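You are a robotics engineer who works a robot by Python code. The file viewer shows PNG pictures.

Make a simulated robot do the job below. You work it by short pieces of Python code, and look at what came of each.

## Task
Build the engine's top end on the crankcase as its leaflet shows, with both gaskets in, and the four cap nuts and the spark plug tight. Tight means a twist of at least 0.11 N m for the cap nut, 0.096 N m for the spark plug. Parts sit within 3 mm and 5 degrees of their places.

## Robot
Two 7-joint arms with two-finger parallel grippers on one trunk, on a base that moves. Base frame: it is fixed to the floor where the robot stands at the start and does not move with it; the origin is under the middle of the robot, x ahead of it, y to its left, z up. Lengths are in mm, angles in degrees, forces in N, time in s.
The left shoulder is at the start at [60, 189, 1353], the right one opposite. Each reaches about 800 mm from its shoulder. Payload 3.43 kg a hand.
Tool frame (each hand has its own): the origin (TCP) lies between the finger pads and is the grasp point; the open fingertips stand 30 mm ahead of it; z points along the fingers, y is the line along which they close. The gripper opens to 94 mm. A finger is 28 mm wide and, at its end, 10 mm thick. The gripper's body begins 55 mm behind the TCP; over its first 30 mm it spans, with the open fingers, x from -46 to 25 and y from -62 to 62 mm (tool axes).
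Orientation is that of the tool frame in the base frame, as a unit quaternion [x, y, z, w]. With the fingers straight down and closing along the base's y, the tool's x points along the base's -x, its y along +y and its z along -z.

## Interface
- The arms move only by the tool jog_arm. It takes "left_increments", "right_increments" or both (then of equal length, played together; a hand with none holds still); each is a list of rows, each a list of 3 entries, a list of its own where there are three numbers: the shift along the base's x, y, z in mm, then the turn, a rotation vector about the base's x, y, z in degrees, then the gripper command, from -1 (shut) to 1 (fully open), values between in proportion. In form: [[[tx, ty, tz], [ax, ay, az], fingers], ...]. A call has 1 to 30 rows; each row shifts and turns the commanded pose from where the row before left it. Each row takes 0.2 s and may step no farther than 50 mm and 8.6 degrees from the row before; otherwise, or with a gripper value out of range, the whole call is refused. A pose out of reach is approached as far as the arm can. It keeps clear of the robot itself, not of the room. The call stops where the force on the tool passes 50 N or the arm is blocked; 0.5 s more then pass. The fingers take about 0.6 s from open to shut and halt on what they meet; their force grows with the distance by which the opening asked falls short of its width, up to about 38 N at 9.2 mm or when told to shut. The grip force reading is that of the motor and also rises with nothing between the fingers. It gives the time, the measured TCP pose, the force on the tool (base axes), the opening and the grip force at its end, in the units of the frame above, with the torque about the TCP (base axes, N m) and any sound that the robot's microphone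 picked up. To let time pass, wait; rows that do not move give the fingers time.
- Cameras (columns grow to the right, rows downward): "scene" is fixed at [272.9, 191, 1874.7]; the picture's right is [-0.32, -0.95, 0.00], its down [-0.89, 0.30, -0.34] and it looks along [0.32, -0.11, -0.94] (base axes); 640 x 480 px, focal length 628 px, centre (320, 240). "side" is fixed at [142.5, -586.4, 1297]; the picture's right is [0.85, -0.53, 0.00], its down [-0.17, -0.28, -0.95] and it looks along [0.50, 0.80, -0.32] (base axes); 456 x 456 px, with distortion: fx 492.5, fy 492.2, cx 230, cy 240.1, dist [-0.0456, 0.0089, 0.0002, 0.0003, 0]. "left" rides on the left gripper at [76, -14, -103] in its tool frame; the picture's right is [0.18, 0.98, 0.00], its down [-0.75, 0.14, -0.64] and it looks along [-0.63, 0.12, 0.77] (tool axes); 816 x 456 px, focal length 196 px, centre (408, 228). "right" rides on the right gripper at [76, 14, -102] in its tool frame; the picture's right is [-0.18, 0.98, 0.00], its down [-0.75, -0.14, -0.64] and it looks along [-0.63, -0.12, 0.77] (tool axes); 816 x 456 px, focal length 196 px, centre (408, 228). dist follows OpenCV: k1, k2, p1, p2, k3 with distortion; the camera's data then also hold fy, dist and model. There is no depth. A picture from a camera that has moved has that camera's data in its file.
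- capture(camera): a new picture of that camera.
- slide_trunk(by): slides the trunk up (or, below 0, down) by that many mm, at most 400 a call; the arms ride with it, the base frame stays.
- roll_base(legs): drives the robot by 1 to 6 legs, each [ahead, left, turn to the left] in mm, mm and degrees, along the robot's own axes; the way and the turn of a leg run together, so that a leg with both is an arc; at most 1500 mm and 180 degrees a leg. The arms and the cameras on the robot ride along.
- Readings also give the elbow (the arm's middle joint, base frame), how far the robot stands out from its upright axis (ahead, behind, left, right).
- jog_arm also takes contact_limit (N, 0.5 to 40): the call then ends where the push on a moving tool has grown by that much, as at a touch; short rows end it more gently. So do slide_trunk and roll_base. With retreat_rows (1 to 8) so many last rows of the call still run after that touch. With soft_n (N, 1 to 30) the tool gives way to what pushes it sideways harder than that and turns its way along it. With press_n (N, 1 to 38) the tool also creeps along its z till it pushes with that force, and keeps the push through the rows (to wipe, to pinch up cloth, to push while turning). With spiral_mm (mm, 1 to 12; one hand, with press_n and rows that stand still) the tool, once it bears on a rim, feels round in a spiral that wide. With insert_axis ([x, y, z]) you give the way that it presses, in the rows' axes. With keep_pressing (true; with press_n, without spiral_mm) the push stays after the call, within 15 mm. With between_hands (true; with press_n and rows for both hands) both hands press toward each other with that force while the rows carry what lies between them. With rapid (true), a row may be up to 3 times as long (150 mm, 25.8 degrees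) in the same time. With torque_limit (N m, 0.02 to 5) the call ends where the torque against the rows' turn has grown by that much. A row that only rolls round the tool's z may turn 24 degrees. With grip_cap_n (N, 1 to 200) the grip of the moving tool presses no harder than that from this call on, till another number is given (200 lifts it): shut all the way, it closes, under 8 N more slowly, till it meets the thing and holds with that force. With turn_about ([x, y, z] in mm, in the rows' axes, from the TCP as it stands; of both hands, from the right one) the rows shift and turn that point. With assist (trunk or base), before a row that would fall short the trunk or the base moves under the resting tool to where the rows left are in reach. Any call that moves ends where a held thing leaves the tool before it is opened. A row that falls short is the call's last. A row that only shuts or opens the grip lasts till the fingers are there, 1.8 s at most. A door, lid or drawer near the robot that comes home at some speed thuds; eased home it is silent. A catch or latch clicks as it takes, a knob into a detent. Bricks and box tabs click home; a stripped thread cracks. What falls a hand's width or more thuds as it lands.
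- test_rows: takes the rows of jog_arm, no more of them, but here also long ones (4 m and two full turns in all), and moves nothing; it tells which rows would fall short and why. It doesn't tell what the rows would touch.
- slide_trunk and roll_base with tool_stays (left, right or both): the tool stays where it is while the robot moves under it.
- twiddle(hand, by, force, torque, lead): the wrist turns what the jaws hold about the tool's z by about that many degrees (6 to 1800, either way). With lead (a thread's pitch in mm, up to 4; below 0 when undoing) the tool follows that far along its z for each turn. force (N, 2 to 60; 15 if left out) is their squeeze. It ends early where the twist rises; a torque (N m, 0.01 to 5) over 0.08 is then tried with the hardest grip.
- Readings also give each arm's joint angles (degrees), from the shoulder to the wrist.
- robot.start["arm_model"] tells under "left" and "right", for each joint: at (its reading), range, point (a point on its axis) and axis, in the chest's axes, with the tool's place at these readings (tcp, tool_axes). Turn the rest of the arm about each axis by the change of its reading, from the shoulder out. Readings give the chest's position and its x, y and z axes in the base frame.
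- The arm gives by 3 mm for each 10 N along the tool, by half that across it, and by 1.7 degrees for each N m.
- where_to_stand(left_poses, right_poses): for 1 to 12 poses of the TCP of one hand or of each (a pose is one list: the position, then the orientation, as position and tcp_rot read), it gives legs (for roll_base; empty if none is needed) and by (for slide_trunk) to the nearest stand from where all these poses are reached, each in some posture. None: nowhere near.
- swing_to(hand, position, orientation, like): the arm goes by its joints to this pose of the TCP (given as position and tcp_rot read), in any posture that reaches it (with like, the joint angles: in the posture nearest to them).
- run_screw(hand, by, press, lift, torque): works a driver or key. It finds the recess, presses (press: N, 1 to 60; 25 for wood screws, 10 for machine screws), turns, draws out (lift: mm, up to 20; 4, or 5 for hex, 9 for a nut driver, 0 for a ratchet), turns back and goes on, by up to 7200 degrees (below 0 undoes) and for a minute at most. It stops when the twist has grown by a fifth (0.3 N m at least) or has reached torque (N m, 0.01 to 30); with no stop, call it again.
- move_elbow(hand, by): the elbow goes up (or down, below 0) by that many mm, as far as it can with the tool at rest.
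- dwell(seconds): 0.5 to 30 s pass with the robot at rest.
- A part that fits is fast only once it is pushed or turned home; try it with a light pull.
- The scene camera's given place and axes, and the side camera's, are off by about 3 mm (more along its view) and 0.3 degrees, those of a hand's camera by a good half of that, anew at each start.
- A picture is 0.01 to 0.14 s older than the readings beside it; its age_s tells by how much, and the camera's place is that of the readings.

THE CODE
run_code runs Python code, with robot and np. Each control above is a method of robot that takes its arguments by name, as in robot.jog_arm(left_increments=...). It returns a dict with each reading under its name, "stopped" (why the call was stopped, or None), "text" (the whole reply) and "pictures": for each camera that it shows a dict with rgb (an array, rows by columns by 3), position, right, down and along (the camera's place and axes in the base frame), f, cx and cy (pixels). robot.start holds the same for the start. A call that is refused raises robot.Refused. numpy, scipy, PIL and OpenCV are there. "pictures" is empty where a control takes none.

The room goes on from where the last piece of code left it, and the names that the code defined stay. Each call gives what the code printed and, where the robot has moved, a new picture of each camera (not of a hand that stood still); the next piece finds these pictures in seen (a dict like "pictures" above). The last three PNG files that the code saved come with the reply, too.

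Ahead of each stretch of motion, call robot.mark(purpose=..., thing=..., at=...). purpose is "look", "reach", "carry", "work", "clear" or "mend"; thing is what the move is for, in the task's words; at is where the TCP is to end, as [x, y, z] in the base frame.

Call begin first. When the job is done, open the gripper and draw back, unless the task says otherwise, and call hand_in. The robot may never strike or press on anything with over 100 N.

Request:
begin()

```text
The code runs in /workdir/runs/start0.
time_s: 0.0
left_position: [385.6, 153.7, 1180.5]
left_tcp_rot: [0.001, 1.0, 0.0, 0.0]
left_wrist_force: [0.5, 0.7, 0.0]
left_ft_torque: [-0.02, 0.02, 0.0]
left_finger_gap: 93.8
left_finger_force: 0.1
left_joint angles: [-6.1, 15.9, 21.8, 114.6, 0.1, 27.7, 6.0]
left_elbow: [226.8, 172.8, 1608.3]
right_position: [311.7, -159.0, 1227.5]
right_tcp_rot: [0.0, 1.0, 0.0, -0.001]
right_wrist_force: [0.2, 0.4, -0.3]
right_ft_torque: [-0.01, 0.01, 0.0]
right_finger_gap: 94.2
right_finger_force: 0.1
right_joint angles: [-6.9, 2.5, 15.7, 132.3, 0.0, 29.6, 6.9]
right_elbow: [148.1, -178.0, 1652.3]
trunk travel left (down, up): [-925.0, 65.0]
robot x, y, heading: [-2.0, -0.1, 0.2]
stands out: [430.0, 230.0, 261.0, 262.0]
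chest position: [0.6, 0.6, 1353.3]
chest axes: [[1.0, 0.0, -0.0011], [0.0, 1.0, 0.0], [0.0011, 0.0, 1.0]]
at 0 s; pictures: scene, right, left, side
```

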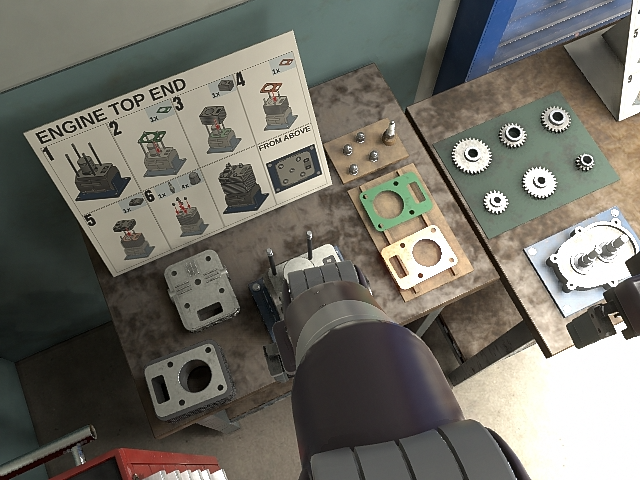

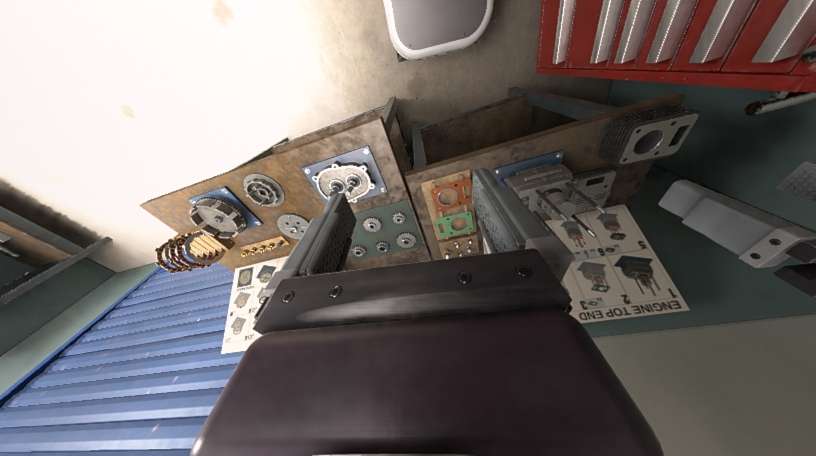

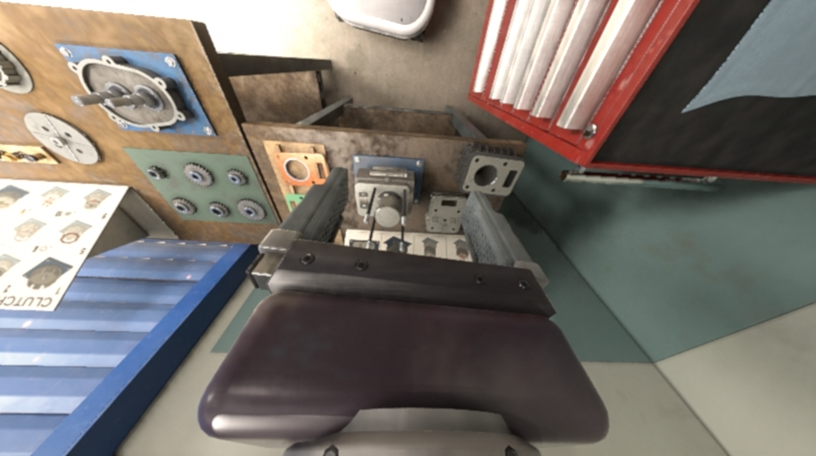

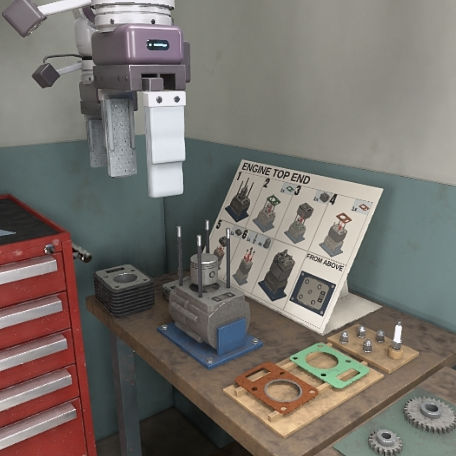

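```python
from PIL import Image
import cv2, json
P=robot.start['pictures']
for k,v in P.items():
    print(k,{a:(b if a!='rgb' else b.shape) for a,b in v.items()})
print({k:v for k,v in robot.start.items() if k not in('pictures','text')})
def crop(img,box,s,name):
    x0,y0,x1,y1=box
    c=img[y0:y1,x0:x1]
    c=cv2.resize(c,None,fx=s,fy=s,interpolation=cv2.INTER_CUBIC)
    Image.fromarray(c).save(name)
crop(P['scene']['rgb'],(20,20,340,280),4,'a.png')
crop(P['side']['rgb'],(200,150,400,340),6,'b.png')
crop(P['scene']['rgb'],(130,100,490,430),3.5,'c.png')
```

```text
scene {'position': array([ 272.9,  191. , 1874.7]), 'right': array([-0.316 , -0.9488,  0.    ]), 'down': array([-0.892 ,  0.297 , -0.3409]), 'along': array([ 0.3234, -0.1077, -0.9401]), 'f': 627.7, 'cx': 320.0, 'cy': 240.0, 'age_s': 0.094, 'rgb': (480, 640, 3)}
right {'position': array([ 236.5, -143.8, 1329.9]), 'right': array([ 1.841e-01,  9.829e-01, -4.000e-04]), 'down': array([ 0.7552, -0.1411,  0.6401]), 'along': array([ 0.6291, -0.1182, -0.7683]), 'f': 196.1, 'cx': 408.0, 'cy': 228.0, 'age_s': 0.068, 'rgb': (456, 816, 3)}
left {'position': array([ 308.1,  141. , 1283.5]), 'right': array([-0.1827,  0.9832, -0.0014]), 'down': array([0.7538, 0.141 , 0.6419]), 'along': array([ 0.6313,  0.1162, -0.7668]), 'f': 196.1, 'cx': 408.0, 'cy': 228.0, 'age_s': 0.065, 'rgb': (456, 816, 3)}
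side {'position': array([ 142.5, -586.4, 1297. ]), 'right': array([ 0.8503, -0.5263,  0.    ]), 'down': array([-0.1706, -0.2756, -0.946 ]), 'along': array([ 0.4979,  0.8044, -0.3242]), 'f': 492.5, 'cx': 230.0, 'cy': 240.1, 'fy': 492.2, 'dist': array([-0.0456,  0.0089,  0.0002,  0.0003,  0.    ]), 'model': 'radial', 'age_s': 0.089, 'rgb': (456, 456, 3)}
{'stopped': None, 'time_s': 0.0, 'left_position': [385.6, 153.7, 1180.5], 'left_tcp_rot': [0.001, 1.0, 0.0, 0.0], 'left_wrist_force': [0.5, 0.7, 0.0], 'left_ft_torque': [-0.02, 0.02, 0.0], 'left_finger_gap': 93.8, 'left_finger_force': 0.1, 'left_joint angles': [-6.1, 15.9, 21.8, 114.6, 0.1, 27.7, 6.0], 'left_elbow': [226.8, 172.8, 1608.3], 'right_position': [311.7, -159.0, 1227.5], 'right_tcp_rot': [0.0, 1.0, 0.0, -0.001], 'right_wrist_force': [0.2, 0.4, -0.3], 'right_ft_torque': [-0.01, 0.01, 0.0], 'right_finger_gap': 94.2, 'right_finger_force': 0.1, 'right_joint angles': [-6.9, 2.5, 15.7, 132.3, 0.0, 29.6, 6.9], 'right_elbow': [148.1, -178.0, 1652.3], 'trunk travel left (down, up)': [-925.0, 65.0], 'robot x, y, heading': [-2.0, -0.1, 0.2], 'stands out': [430.0, 230.0, 261.0, 262.0], 'chest position': [0.6, 0.6, 1353.3], 'chest axes': [[1.0, 0.0, -0.0011], [0.0, 1.0, 0.0], [0.0011, 0.0, 1.0]], 'arm_model': {'left': {'at': [-6.08, 15.94, 21.79, 114.55, 0.07, 27.67, 6.0], 'range': [[-129.0, 129.0], [-18.0, 155.0], [-26.0, 95.0], [2.0, 147.0], [-164.0, 164.0], [-115.0, 55.0], [-172.0, 172.0]], 'point': [[58.6, 188.9, -99.5], [58.5, 188.9, 0.5], [101.7, 184.2, 153.2], [225.5, 171.0, 257.6], [296.1, 163.5, 197.2], [381.3, 154.5, 34.5], [381.5, 154.4, -35.5]], 'axis': [[-0.0011, 0.0, 1.0], [0.106, 0.9944, 0.0001], [0.106, 0.9944, 0.0001], [0.106, 0.9944, 0.0001], [-0.4634, 0.0493, 0.8848], [0.1049, 0.9945, -0.0005], [-0.0018, 0.0007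, 1.0]], 'slides': [False, False, False, False, False, False, False], 'tcp': [381.7, 154.3, -170.5], 'tool_axes': [[-1.0, 0.0002, -0.0018], [0.0002, 1.0, -0.0007], [0.0018, -0.0007, -1.0]]}, 'right': {'at': [-6.89, 2.46, 15.72, 132.25, 0.0, 29.57, 6.89], 'range': [[-129.0, 129.0], [-18.0, 155.0], [-26.0, 95.0], [2.0, 147.0], [-164.0, 164.0], [-115.0, 55.0], [-172.0, 172.0]], 'point': [[58.6, -188.8, -99.5], [58.5, -188.8, 0.5], [65.1, -188.0, 159.1], [146.9, -178.1, 299.2], [219.3, -169.3, 241.1], [309.5, -158.5, 81.2], [309.6, -158.5, 11.2]], 'axis': [[0.0011, 0.0, -1.0], [-0.12, 0.9928, -0.0001], [-0.12, 0.9928, -0.0001], [-0.12, 0.9928, -0.0001], [0.4907, 0.0592, -0.8693], [-0.12, 0.9928, -0.0001], [0.001, 0.0, -1.0]], 'slides': [False, False, False, False, False, False, False], 'tcp': [309.7, -158.5, -123.8], 'tool_axes': [[-1.0, 0.0, -0.001], [0.0, 1.0, 0.0], [0.001, 0.0, -1.0]]}}}
at 0 s; pictures: a.png, b.png, c.png
```

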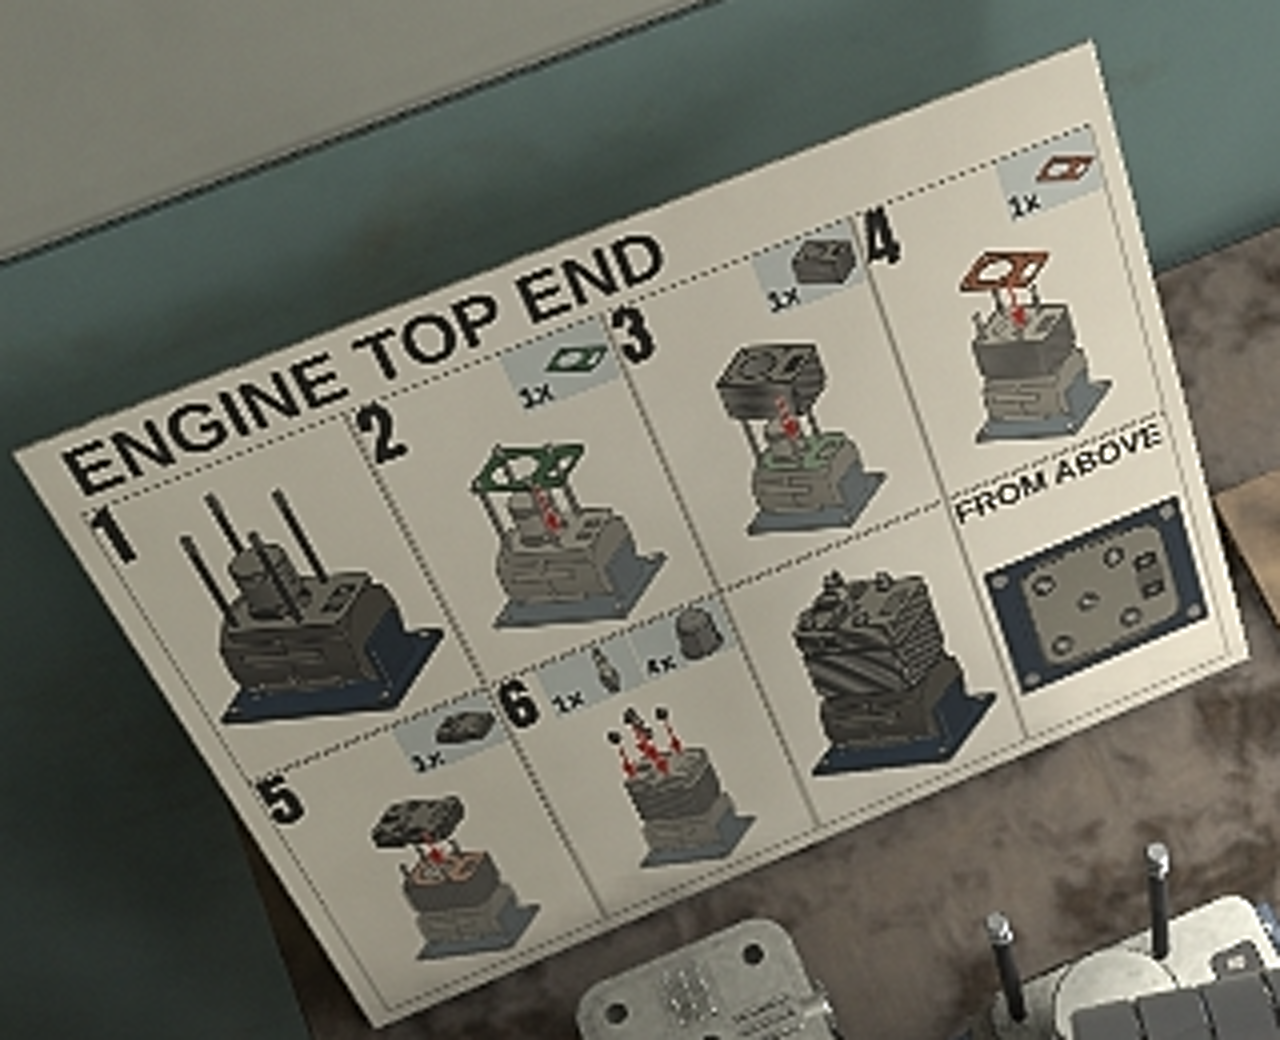

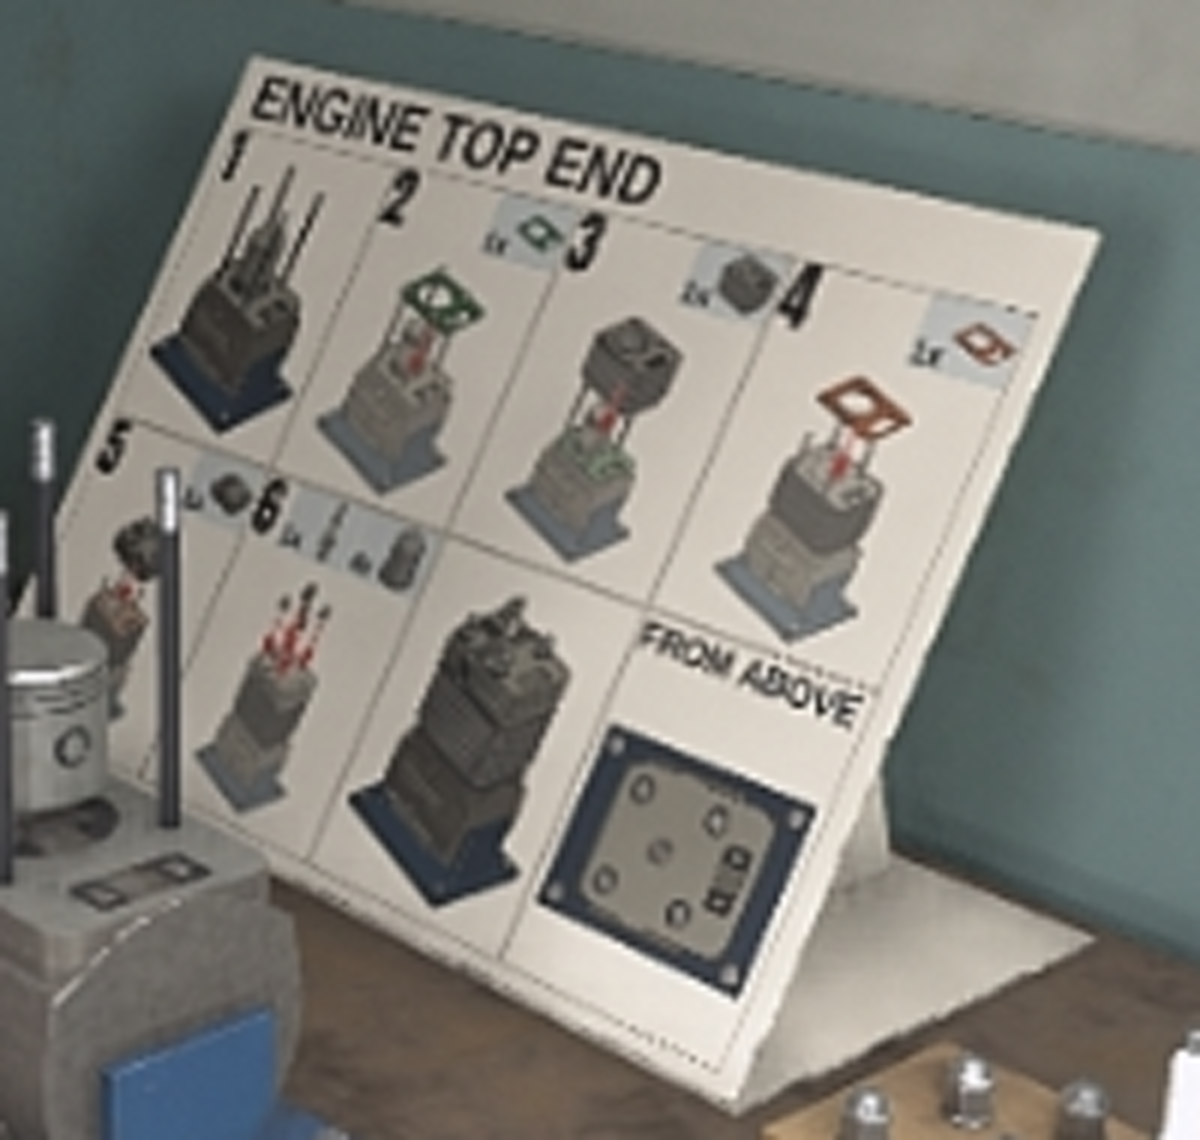

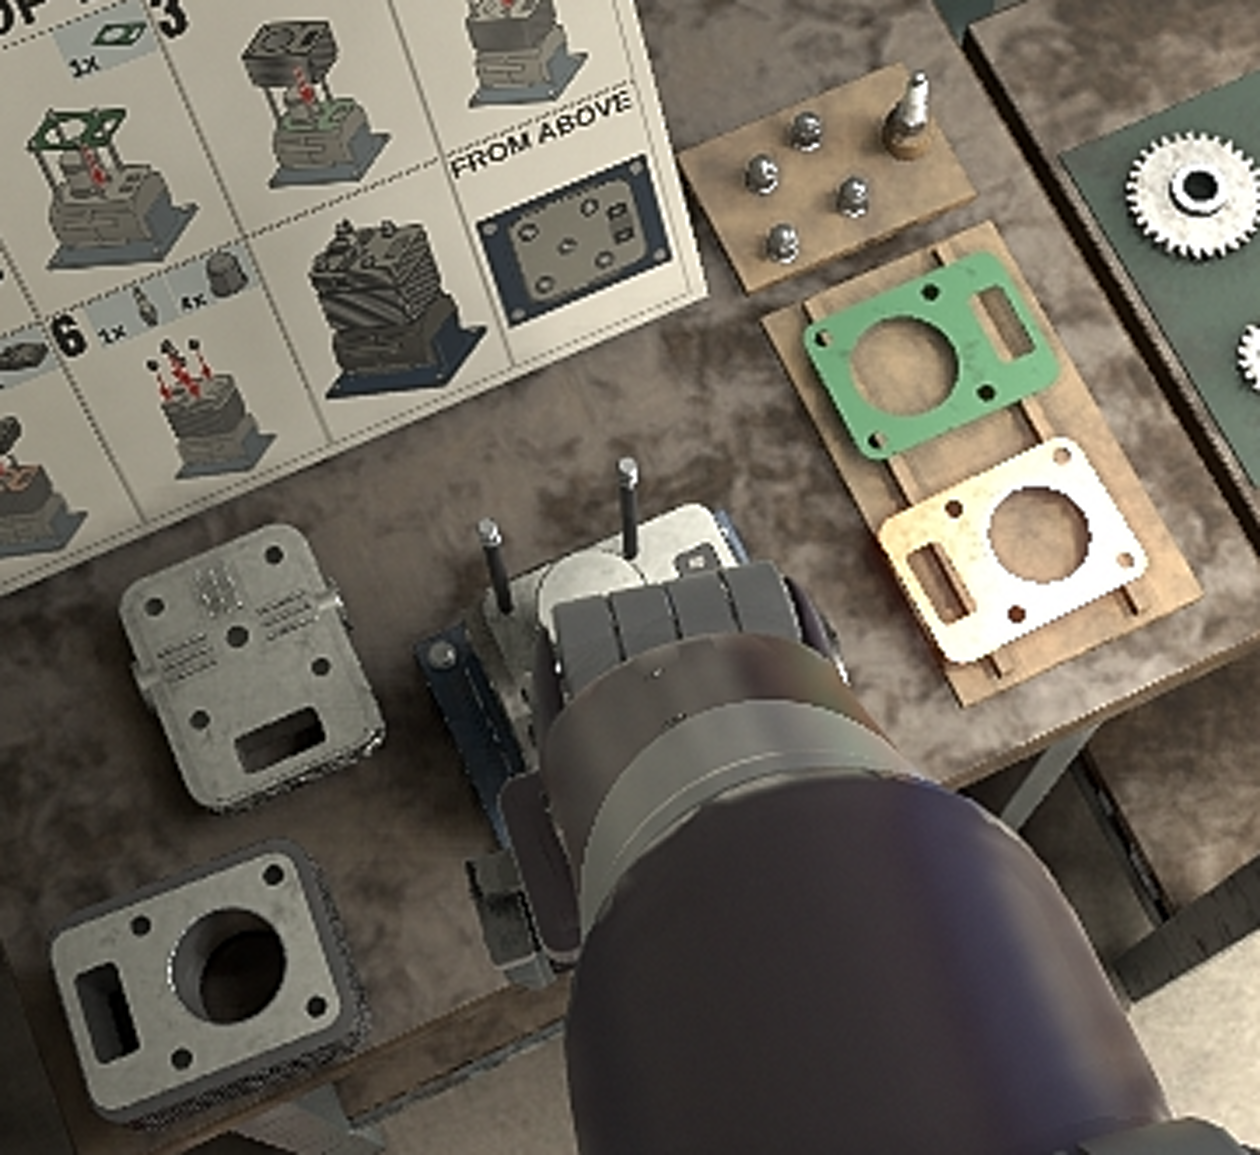

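```python
def cap(c):
    r=robot.capture(camera=c)
    return r['pictures'][c]
def avg(c,n=6):
    ps=[cap(c) for i in range(n)]
    p=dict(ps[-1]); p['rgb']=np.mean([q['rgb'].astype(float) for q in ps],0).round().astype(np.uint8)
    return p
S0=avg('scene'); D0=avg('side'); L0=avg('left'); R0=avg('right')
def gcrop(img,box,s,name,step=10):
    x0,y0,x1,y1=box
    c=img[y0:y1,x0:x1]
    c=cv2.resize(c,None,fx=s,fy=s,interpolation=cv2.INTER_CUBIC).copy()
    for x in range((x0//step+1)*step,x1,step):
        X=int((x-x0+0.5)*s)
        cv2.line(c,(X,0),(X,8),(255,255,0),1); cv2.putText(c,str(x),(X-12,20),cv2.FONT_HERSHEY_SIMPLEX,0.4,(255,255,0),1)
    for y in range((y0//step+1)*step,y1,step):
        Y=int((y-y0+0.5)*s)
        cv2.line(c,(0,Y),(8,Y),(255,255,0),1); cv2.putText(c,str(y),(10,Y+4),cv2.FONT_HERSHEY_SIMPLEX,0.4,(255,255,0),1)
    Image.fromarray(c).save(name)
gcrop(D0['rgb'],(80,210,280,380),6,'a.png')
gcrop(D0['rgb'],(215,300,430,450),6,'b.png')
gcrop(L0['rgb'],(250,120,540,270),5,'c.png')
```

```text
at 0 s; pictures: a.png, b.png, c.png
```

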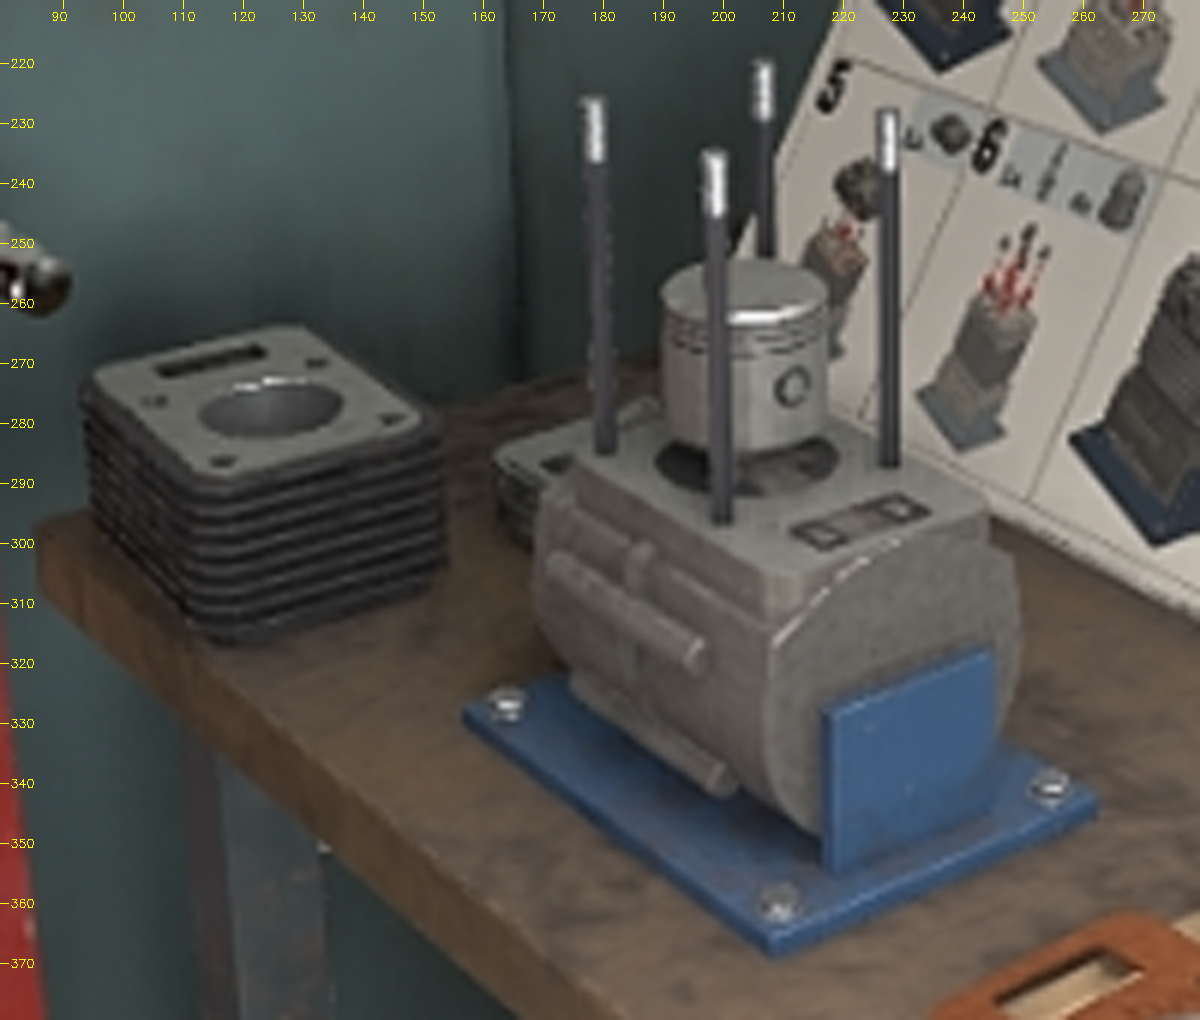

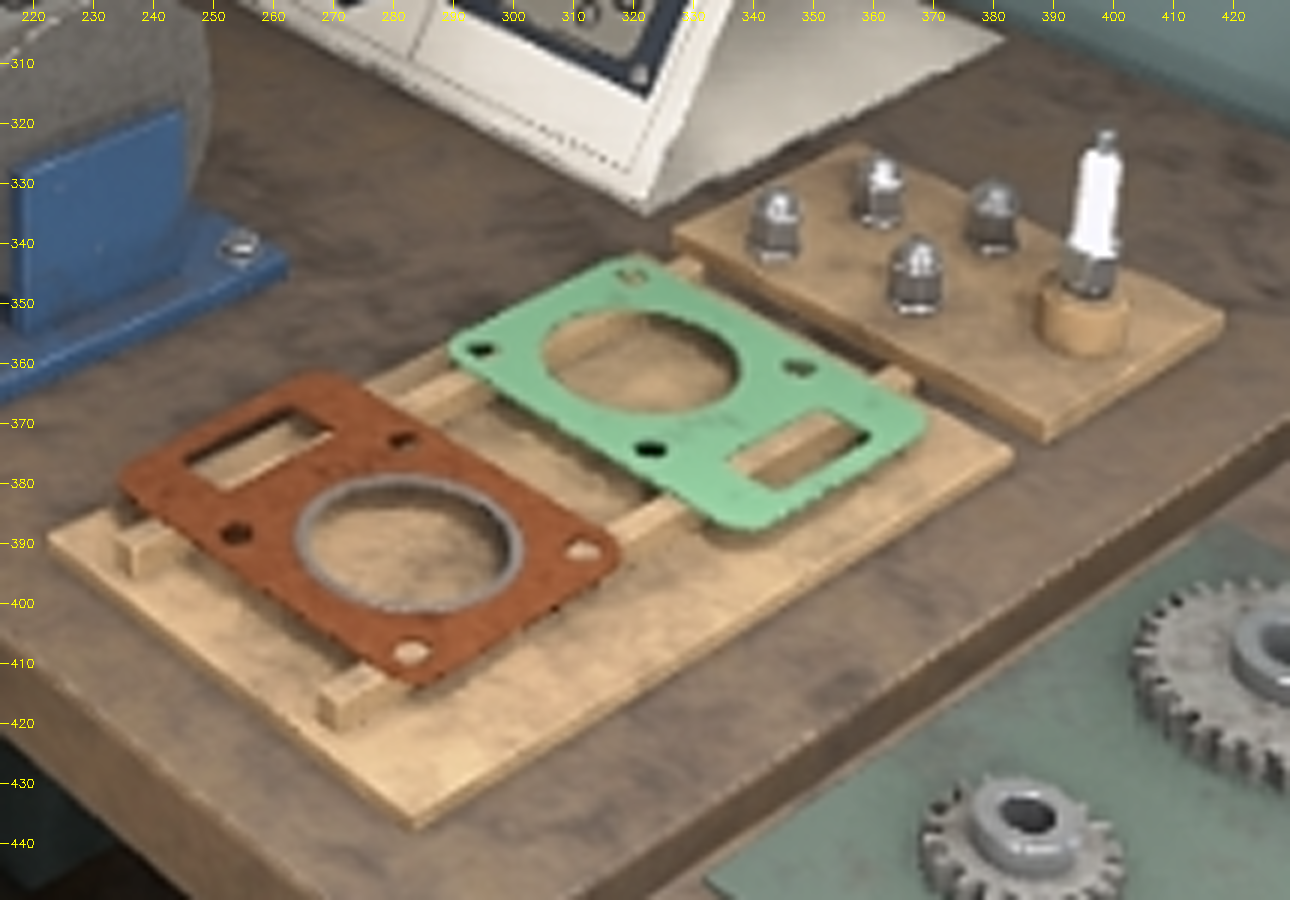

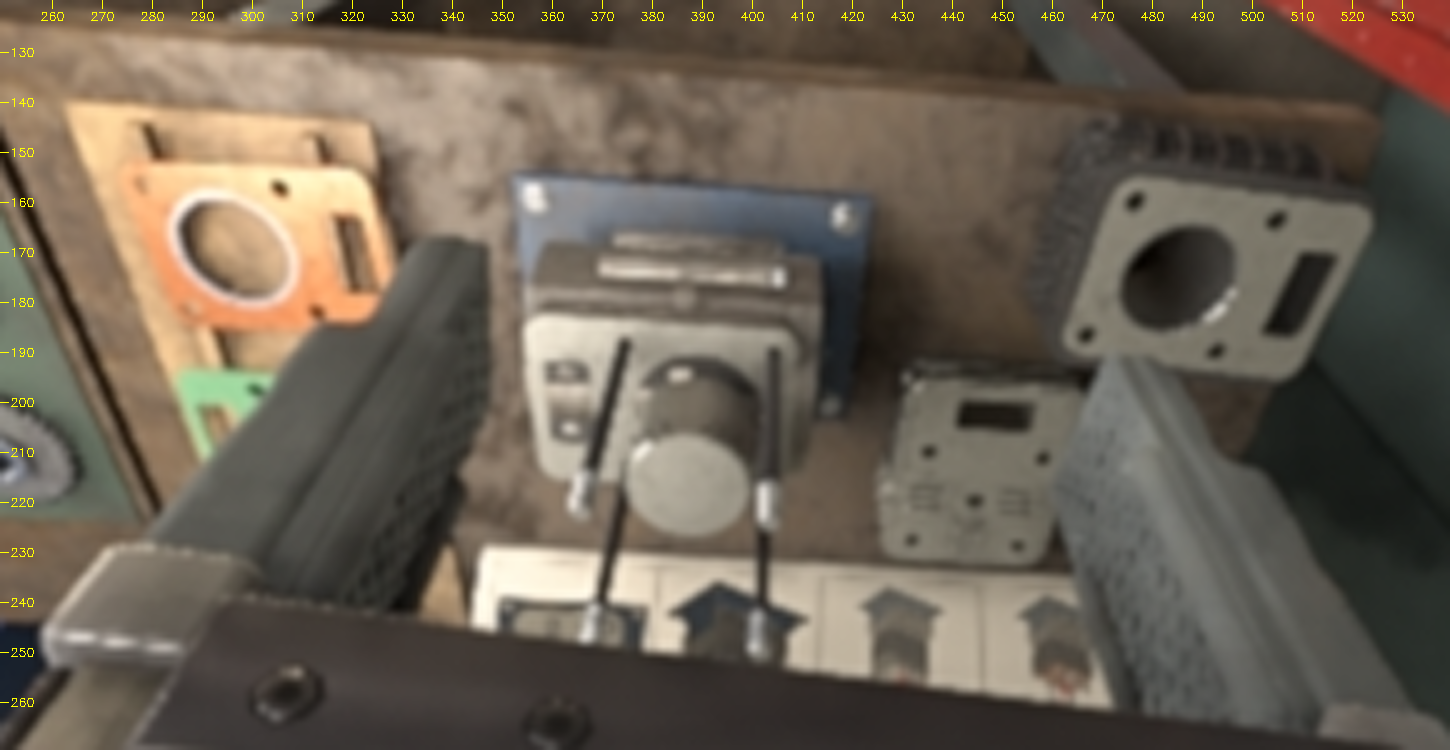

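```python
gcrop(S0['rgb'],(320,105,480,305),6,'a.png')
gcrop(S0['rgb'],(135,215,345,430),5,'b.png')
gcrop(R0['rgb'],(400,100,710,280),4.5,'c.png')
```

```text
at 0 s; pictures: a.png, b.png, c.png
```

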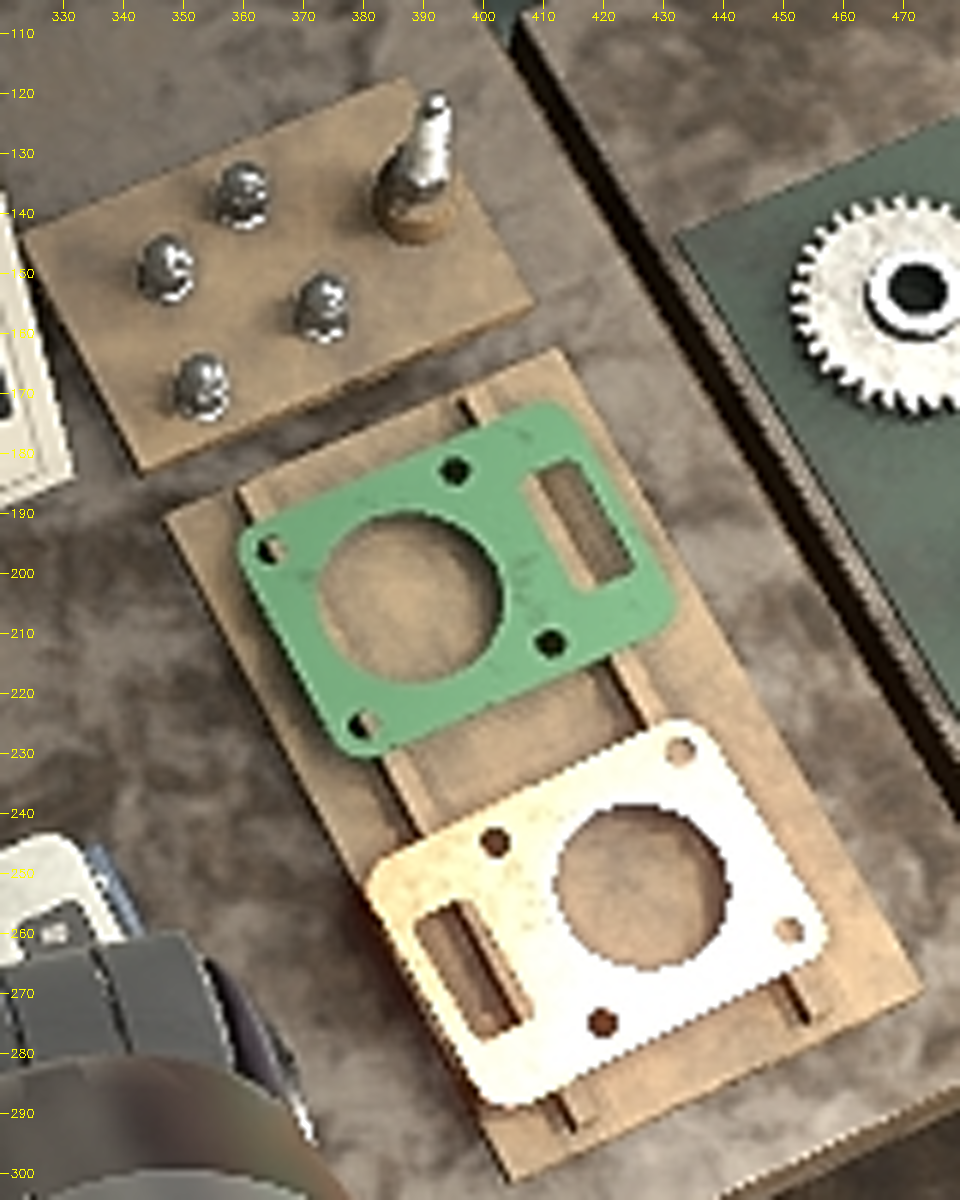

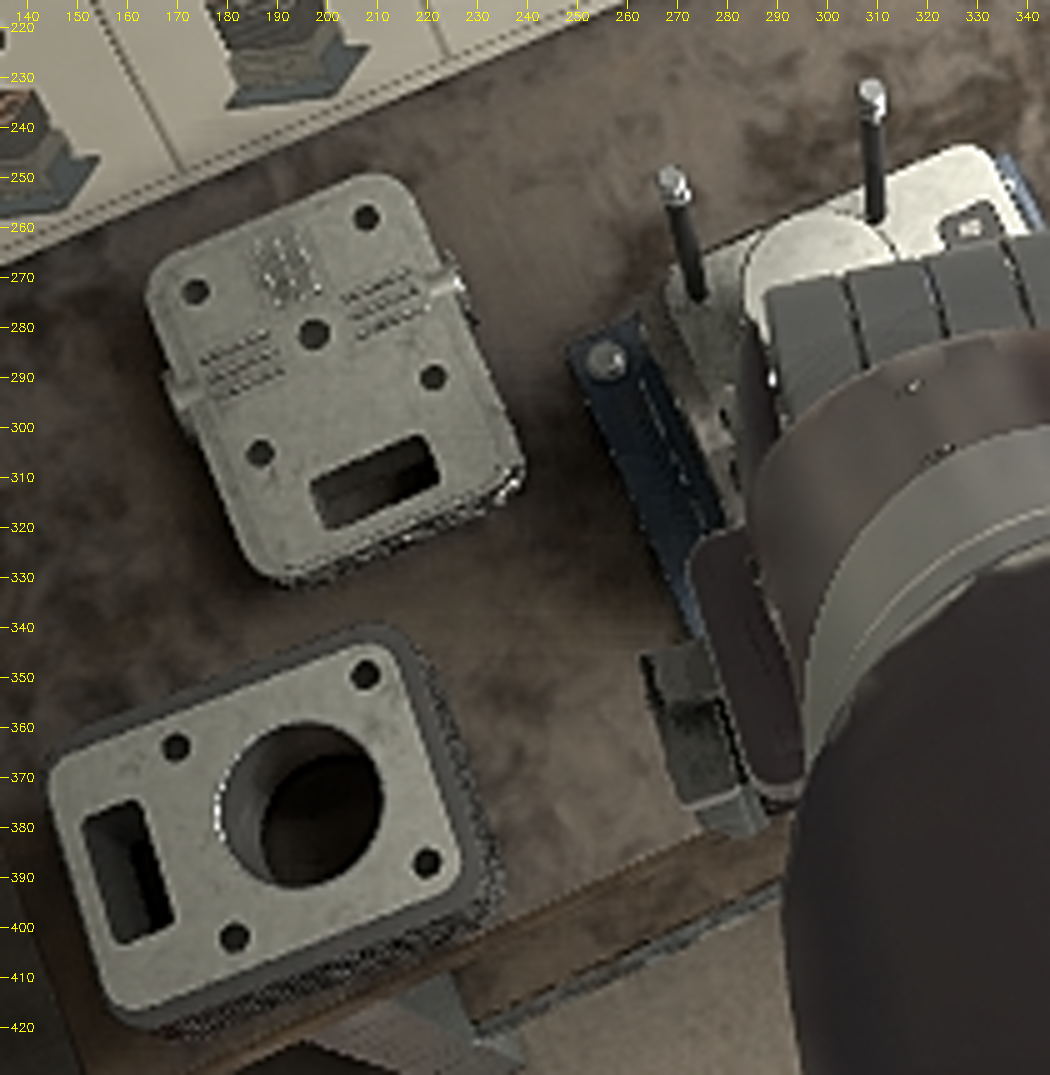

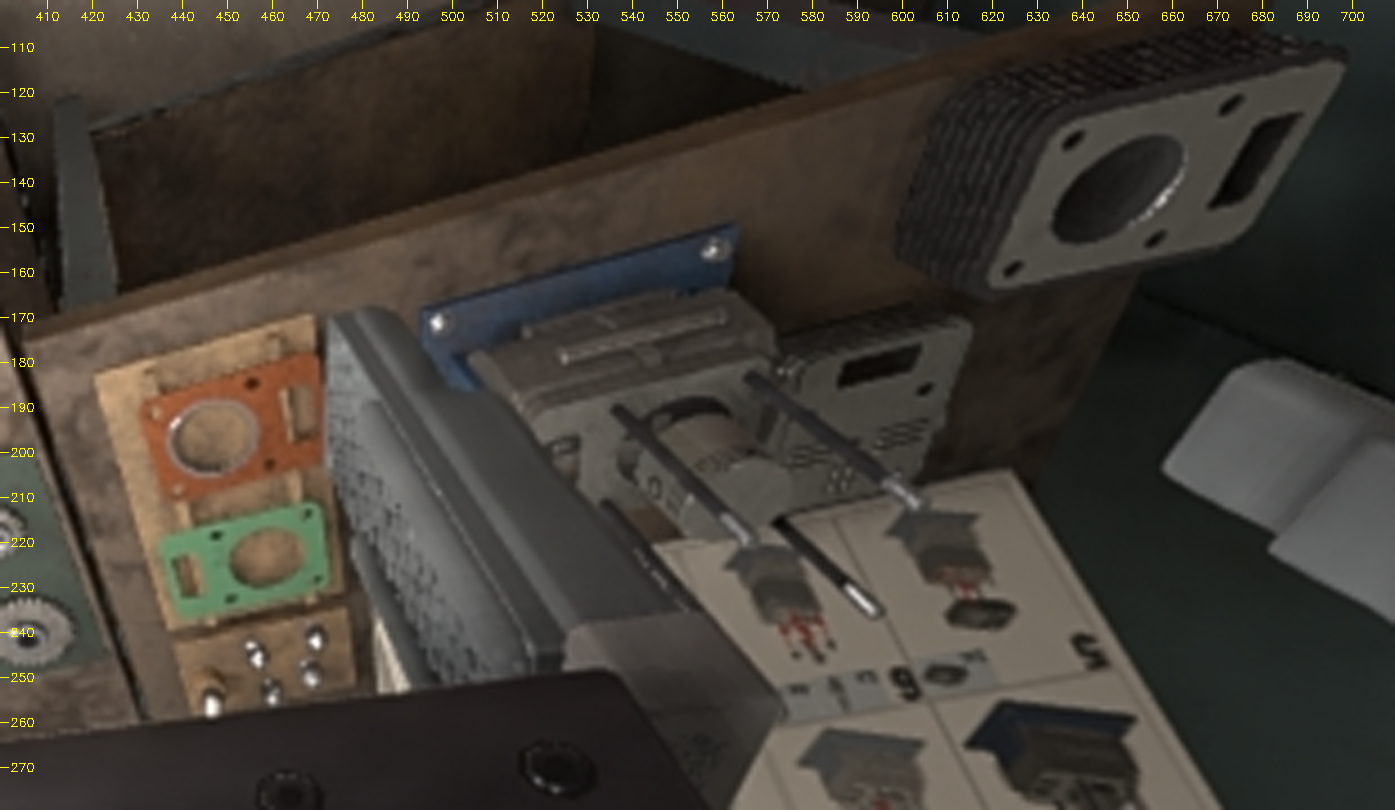

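```python
from scipy.spatial.transform import Rotation as Rot
from scipy.optimize import least_squares
def proj(p,X):
    X=np.atleast_2d(np.array(X,float)); d=X-p['position']
    z=d@p['along']; x=d@p['right']/z; y=d@p['down']/z
    if 'dist' in p:
        k1,k2,p1,p2,k3=p['dist']; r2=x*x+y*y; f=1+k1*r2+k2*r2**2+k3*r2**3
        x,y=x*f+2*p1*x*y+p2*(r2+2*x*x), y*f+p1*(r2+2*y*y)+2*p2*x*y
    return np.stack([p['cx']+p['f']*x,p['cy']+p.get('fy',p['f'])*y],1)
def ray(p,uv):
    x=(uv[0]-p['cx'])/p['f']; y=(uv[1]-p['cy'])/p.get('fy',p['f'])
    if 'dist' in p:
        k1,k2,p1,p2,k3=p['dist']; x0,y0=x,y
        for i in range(10):
            r2=x*x+y*y; f=1+k1*r2+k2*r2**2+k3*r2**3
            x,y=(x0-2*p1*x*y-p2*(r2+2*x*x))/f,(y0-p1*(r2+2*y*y)-2*p2*x*y)/f
    d=p['along']+x*p['right']+y*p['down']
    return d/np.linalg.norm(d)
def onz(p,uv,z):
    d=ray(p,uv); return p['position']+d*(z-p['position'][2])/d[2]
def tri(obs):
    A=np.zeros((3,3));b=np.zeros(3)
    for p,uv in obs:
        d=ray(p,uv);M=np.eye(3)-np.outer(d,d);A+=M;b+=M@p['position']
    X=np.linalg.solve(A,b)
    return X,[np.round(proj(p,X)[0]-uv,1) for p,uv in obs]
np.set_printoptions(precision=2,suppress=True,linewidth=160)
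def C(x0,y0,s): return lambda X,Y:np.array([x0+X/s,y0+Y/s])
sa=C(320,105,6); sb=C(135,215,5); rc=C(400,100,4.5); da=C(80,210,6); db=C(215,300,6); lc=C(250,120,5)
pts={
'g_farL':[(S0,sa(272,549)),(D0,db(632,275)),(R0,rc(320,580))],
'g_nearL':[(S0,sa(364,724)),(D0,db(485,350)),(R0,rc(308,513))],
'g_farR':[(S0,sa(455,470)),(D0,db(799,368)),(R0,rc(232,598))],
'g_nearR':[(S0,sa(551,643)),(D0,db(650,450)),(R0,rc(216,535)),(L0,lc(256,390))],
'c_farL':[(S0,sa(495,842)),(D0,db(402,441)),(R0,rc(270,464)),(L0,lc(318,313))],
'c_nearL':[(S0,sa(603,1022)),(D0,db(236,533)),(R0,rc(252,384)),(L0,lc(280,188))],
'c_farR':[(S0,sa(680,750)),(D0,db(583,550)),(R0,rc(178,491))],
'c_nearR':[(S0,sa(790,929)),(D0,db(411,653)),(R0,rc(153,412))],
'b_farR':[(S0,sb(365,674)),(D0,da(391,419)),(R0,rc(1012,270)),(L0,lc(1086,334))],
'b_nearR':[(S0,sb(427,862)),(D0,da(223,461)),(R0,rc(1073,140)),(L0,lc(1134,201))],
'b_farL':[(S0,sb(176,747)),(D0,da(316,363)),(R0,rc(1156,238)),(L0,lc(1216,351))],
'b_nearL':[(S0,sb(235,937)),(D0,da(154,401)),(R0,rc(1231,104)),(L0,lc(1276,220))],
'h_farL':[(S0,sb(195,291)),(L0,lc(1018,546))],
'h_farR':[(S0,sb(366,217)),(L0,lc(912,540))],
'h_nearL':[(S0,sb(260,453)),(L0,lc(1043,458)),(R0,rc(926,389))],
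'h_nearR':[(S0,sb(433,377)),(L0,lc(929,452))],
'h_c':[(S0,sb(314,333)),(L0,lc(975,500))],
's_farL':[(S0,sb(671,180)),(D0,da(763,62)),(R0,rc(878,612))],
's_farR':[(S0,sb(871,92)),(D0,da(888,110))],
's_nearL':[(D0,da(594,99)),(R0,rc(921,503)),(L0,lc(768,522))],
's_nearR':[(D0,da(714,152)),(R0,rc(750,541)),(L0,lc(578,510))],
'sb_farR':[(S0,sb(876,217)),(D0,da(890,464))],
'sb_nearL':[(D0,da(606,451)),(R0,rc(750,375)),(L0,lc(775,351))],
'sb_nearR':[(D0,da(722,521)),(R0,rc(617,409)),(L0,lc(626,342))],
'piston':[(D0,da(745,288)),(L0,lc(688,485))],
'plug_top':[(S0,sa(436,100)),(D0,db(1107,135))],
'nut1':[(S0,sa(201,385)),(D0,db(777,225)),(R0,rc(316,638))],
'nut2':[(S0,sa(166,268)),(D0,db(880,190)),(R0,rc(311,674))],
'nut3':[(S0,sa(242,195)),(D0,db(994,216)),(R0,rc(272,693))],
'nut4':[(S0,sa(322,307)),(D0,db(916,277)),(R0,rc(256,655))],
'board_nr':[(S0,sa(922,990)),(D0,db(416,820)),(R0,rc(95,375)),(L0,lc(66,102))],
'board_nl':[(S0,sa(512,1180)),(D0,db(48,535)),(R0,rc(312,315)),(L0,lc(372,124))],
'board_fr':[(S0,sa(556,348)),(D0,db(1013,452))],
'nb_nr':[(S0,sa(535,300)),(D0,db(1046,425))],
'nb_nl':[(S0,sa(143,468)),(D0,db(673,232))],
'nb_fl':[(S0,sa(22,237)),(D0,db(858,142))],
'bolt_nl':[(D0,da(507,704)),(L0,lc(843,215)),(R0,rc(713,249))],
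'bolt_nr':[(D0,da(779,902)),(L0,lc(534,197)),(R0,rc(438,323))],
}
X0={}
for k,o in pts.items():
    X,e=tri(o); X0[k]=X; print(k,X,e)
```

```text
g_farL [677.69 -24.74 842.79] [array([-2.5,  2.5]), array([ 0.1, -1.7]), array([-2.1,  0.5])]
g_nearL [616.85 -32.4  841.42] [array([-2.1,  2.5]), array([ 0.3, -1.5]), array([-1.8,  0.6])]
g_farR [685.26 -86.51 841.29] [array([-2.3,  2.5]), array([ 0.4, -1.4]), array([-1.6,  0.6])]
g_nearR [626.49 -91.88 837.23] [array([-4. ,  2.2]), array([ 0.8, -0.5]), array([-0.9,  0.2]), array([-2.1, -0.1])]
c_farL [572.98 -53.72 838.16] [array([-4. ,  2.1]), array([ 1.1, -0.9]), array([-1.,  0.]), array([-2.1, -0.5])]
c_nearL [512.15 -63.58 837.74] [array([-4. ,  2.2]), array([ 1.2, -0.8]), array([-1. , -0.1]), array([-2.4, -0.3])]
c_farR [ 580.8  -117.49  841.32] [array([-2.3,  2. ]), array([ 0.8, -1.9]), array([-1.8,  0.1])]
c_nearR [ 519.04 -127.27  841.31] [array([-2. ,  2.3]), array([ 1.1, -1.8]), array([-1.6,  0.3])]
b_farR [490.13 306.13 889.56] [array([-1.5,  2.6]), array([ 1.1, -1.2]), array([-1.2,  0.2]), array([-0.9, -0.3])]
b_nearR [428.64 302.89 889.54] [array([-1.5,  2.4]), array([ 1.3, -1.3]), array([-1.4,  0.5]), array([-0.8, -1. ])]
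b_farL [486.41 367.23 889.84] [array([-1.1,  2.7]), array([ 1.1, -1.2]), array([-1.6,  0.7]), array([-0.5, -0.6])]
b_nearL [425.13 363.75 889.92] [array([-1.1,  2.5]), array([ 1.4, -1.2]), array([-1.7,  0.7]), array([-0.4, -1. ])]
h_farL [641.18 330.52 858.68] [array([-1.4,  1.9]), array([-1.3,  0.6])]
h_farR [649.19 269.88 856.96] [array([-1.9,  2. ]), array([-1.5,  0.5])]
h_nearL [577.37 322.84 862.25] [array([-1.1,  2.7]), array([-0.9,  0.5]), array([-0.5,  0.8])]
h_nearR [586.29 262.31 860.81] [array([-1.6,  1.9]), array([-1.5,  0.6])]
h_c [614.21 296.39 858.47] [array([-1.5,  2. ]), array([-1.4,  0.6])]
s_farL [ 563.38  170.73 1040.51] [array([-0.9,  2.7]), array([ 0.7, -0.9]), array([-1.7,  0.7])]
s_farR [ 571.47  108.04 1040.03] [array([-0.2,  2.1]), array([ 1.6, -0.6])]
s_nearL [ 504.56  169.96 1036.9 ] [array([ 0.1, -0. ]), array([0.1, 0.1]), array([ 0. , -0.2])]
s_nearR [ 512.3   109.04 1036.17] [array([0.3, 0. ]), array([ 0.3, -0.4]), array([-0.2,  0.2])]
sb_farR [571.64 108.1  927.63] [array([-0.1,  1.6]), array([ 1.3, -0.5])]
sb_nearL [505.44 171.17 923.18] [array([ 0.4, -0.3]), array([-0.2, -0.2]), array([ 0.1, -0.2])]
sb_nearR [513.38 110.28 922.32] [array([ 0.5, -0.4]), array([-0.1, -0.5]), array([ 0.1, -0. ])]
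piston [539.24 143.26 978.6 ] [array([-0.1,  0.1]), array([-0. ,  0.1])]
plug_top [ 776.72 -111.65  898.61] [array([-0.5,  1.9]), array([ 1.8, -0.9])]
nut1 [737.19 -24.44 840.68] [array([-1.9,  2. ]), array([ 0.4, -1.5]), array([-1.5,  0.2])]
nut2 [777.68 -27.43 841.2 ] [array([-1.8,  2.1]), array([ 0.3, -1. ]), array([-1.3,  0.4])]
nut3 [794.37 -58.18 841.48] [array([-1.8,  1.9]), array([ 0.2, -0.9]), array([-1.2,  0.4])]
nut4 [750.42 -68.9  839.62] [array([-1.7,  2.2]), array([ 0.5, -0.9]), array([-1.1,  0.5])]
board_nr [ 496.3  -158.75  822.77] [array([-4.4,  1.7]), array([ 0.7, -0.5]), array([-1.3,  0. ]), array([-2.5, -0.4])]
board_nl [479.54 -24.57 825.66] [array([-4.1,  2.1]), array([ 1.2, -0.9]), array([-0.9, -0.2]), array([-2.6, -0.6])]
board_fr [ 719.32 -137.8   829.6 ] [array([-0.4,  1.6]), array([ 1.7, -0.7])]
nb_nr [ 734.89 -136.29  832.2 ] [array([-0.5,  2.1]), array([ 2.1, -0.9])]
nb_nl [719.2   -2.78 831.85] [array([-0.4,  2.1]), array([ 1.9, -0.8])]
nb_fl [806.53   6.67 832.96] [array([-0.3,  1.4]), array([ 1.3, -0.6])]
bolt_nl [479.86 198.03 829.7 ] [array([ 0.4, -0.3]), array([ 0.1, -0.1]), array([-0.1, -0.2])]
bolt_nr [498.57  52.97 827.58] [array([0.5, 0.3]), array([-0.3, -0.3]), array([ 0.6, -0.1])]
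at 0 s; pictures: none, as the robot has not moved
```

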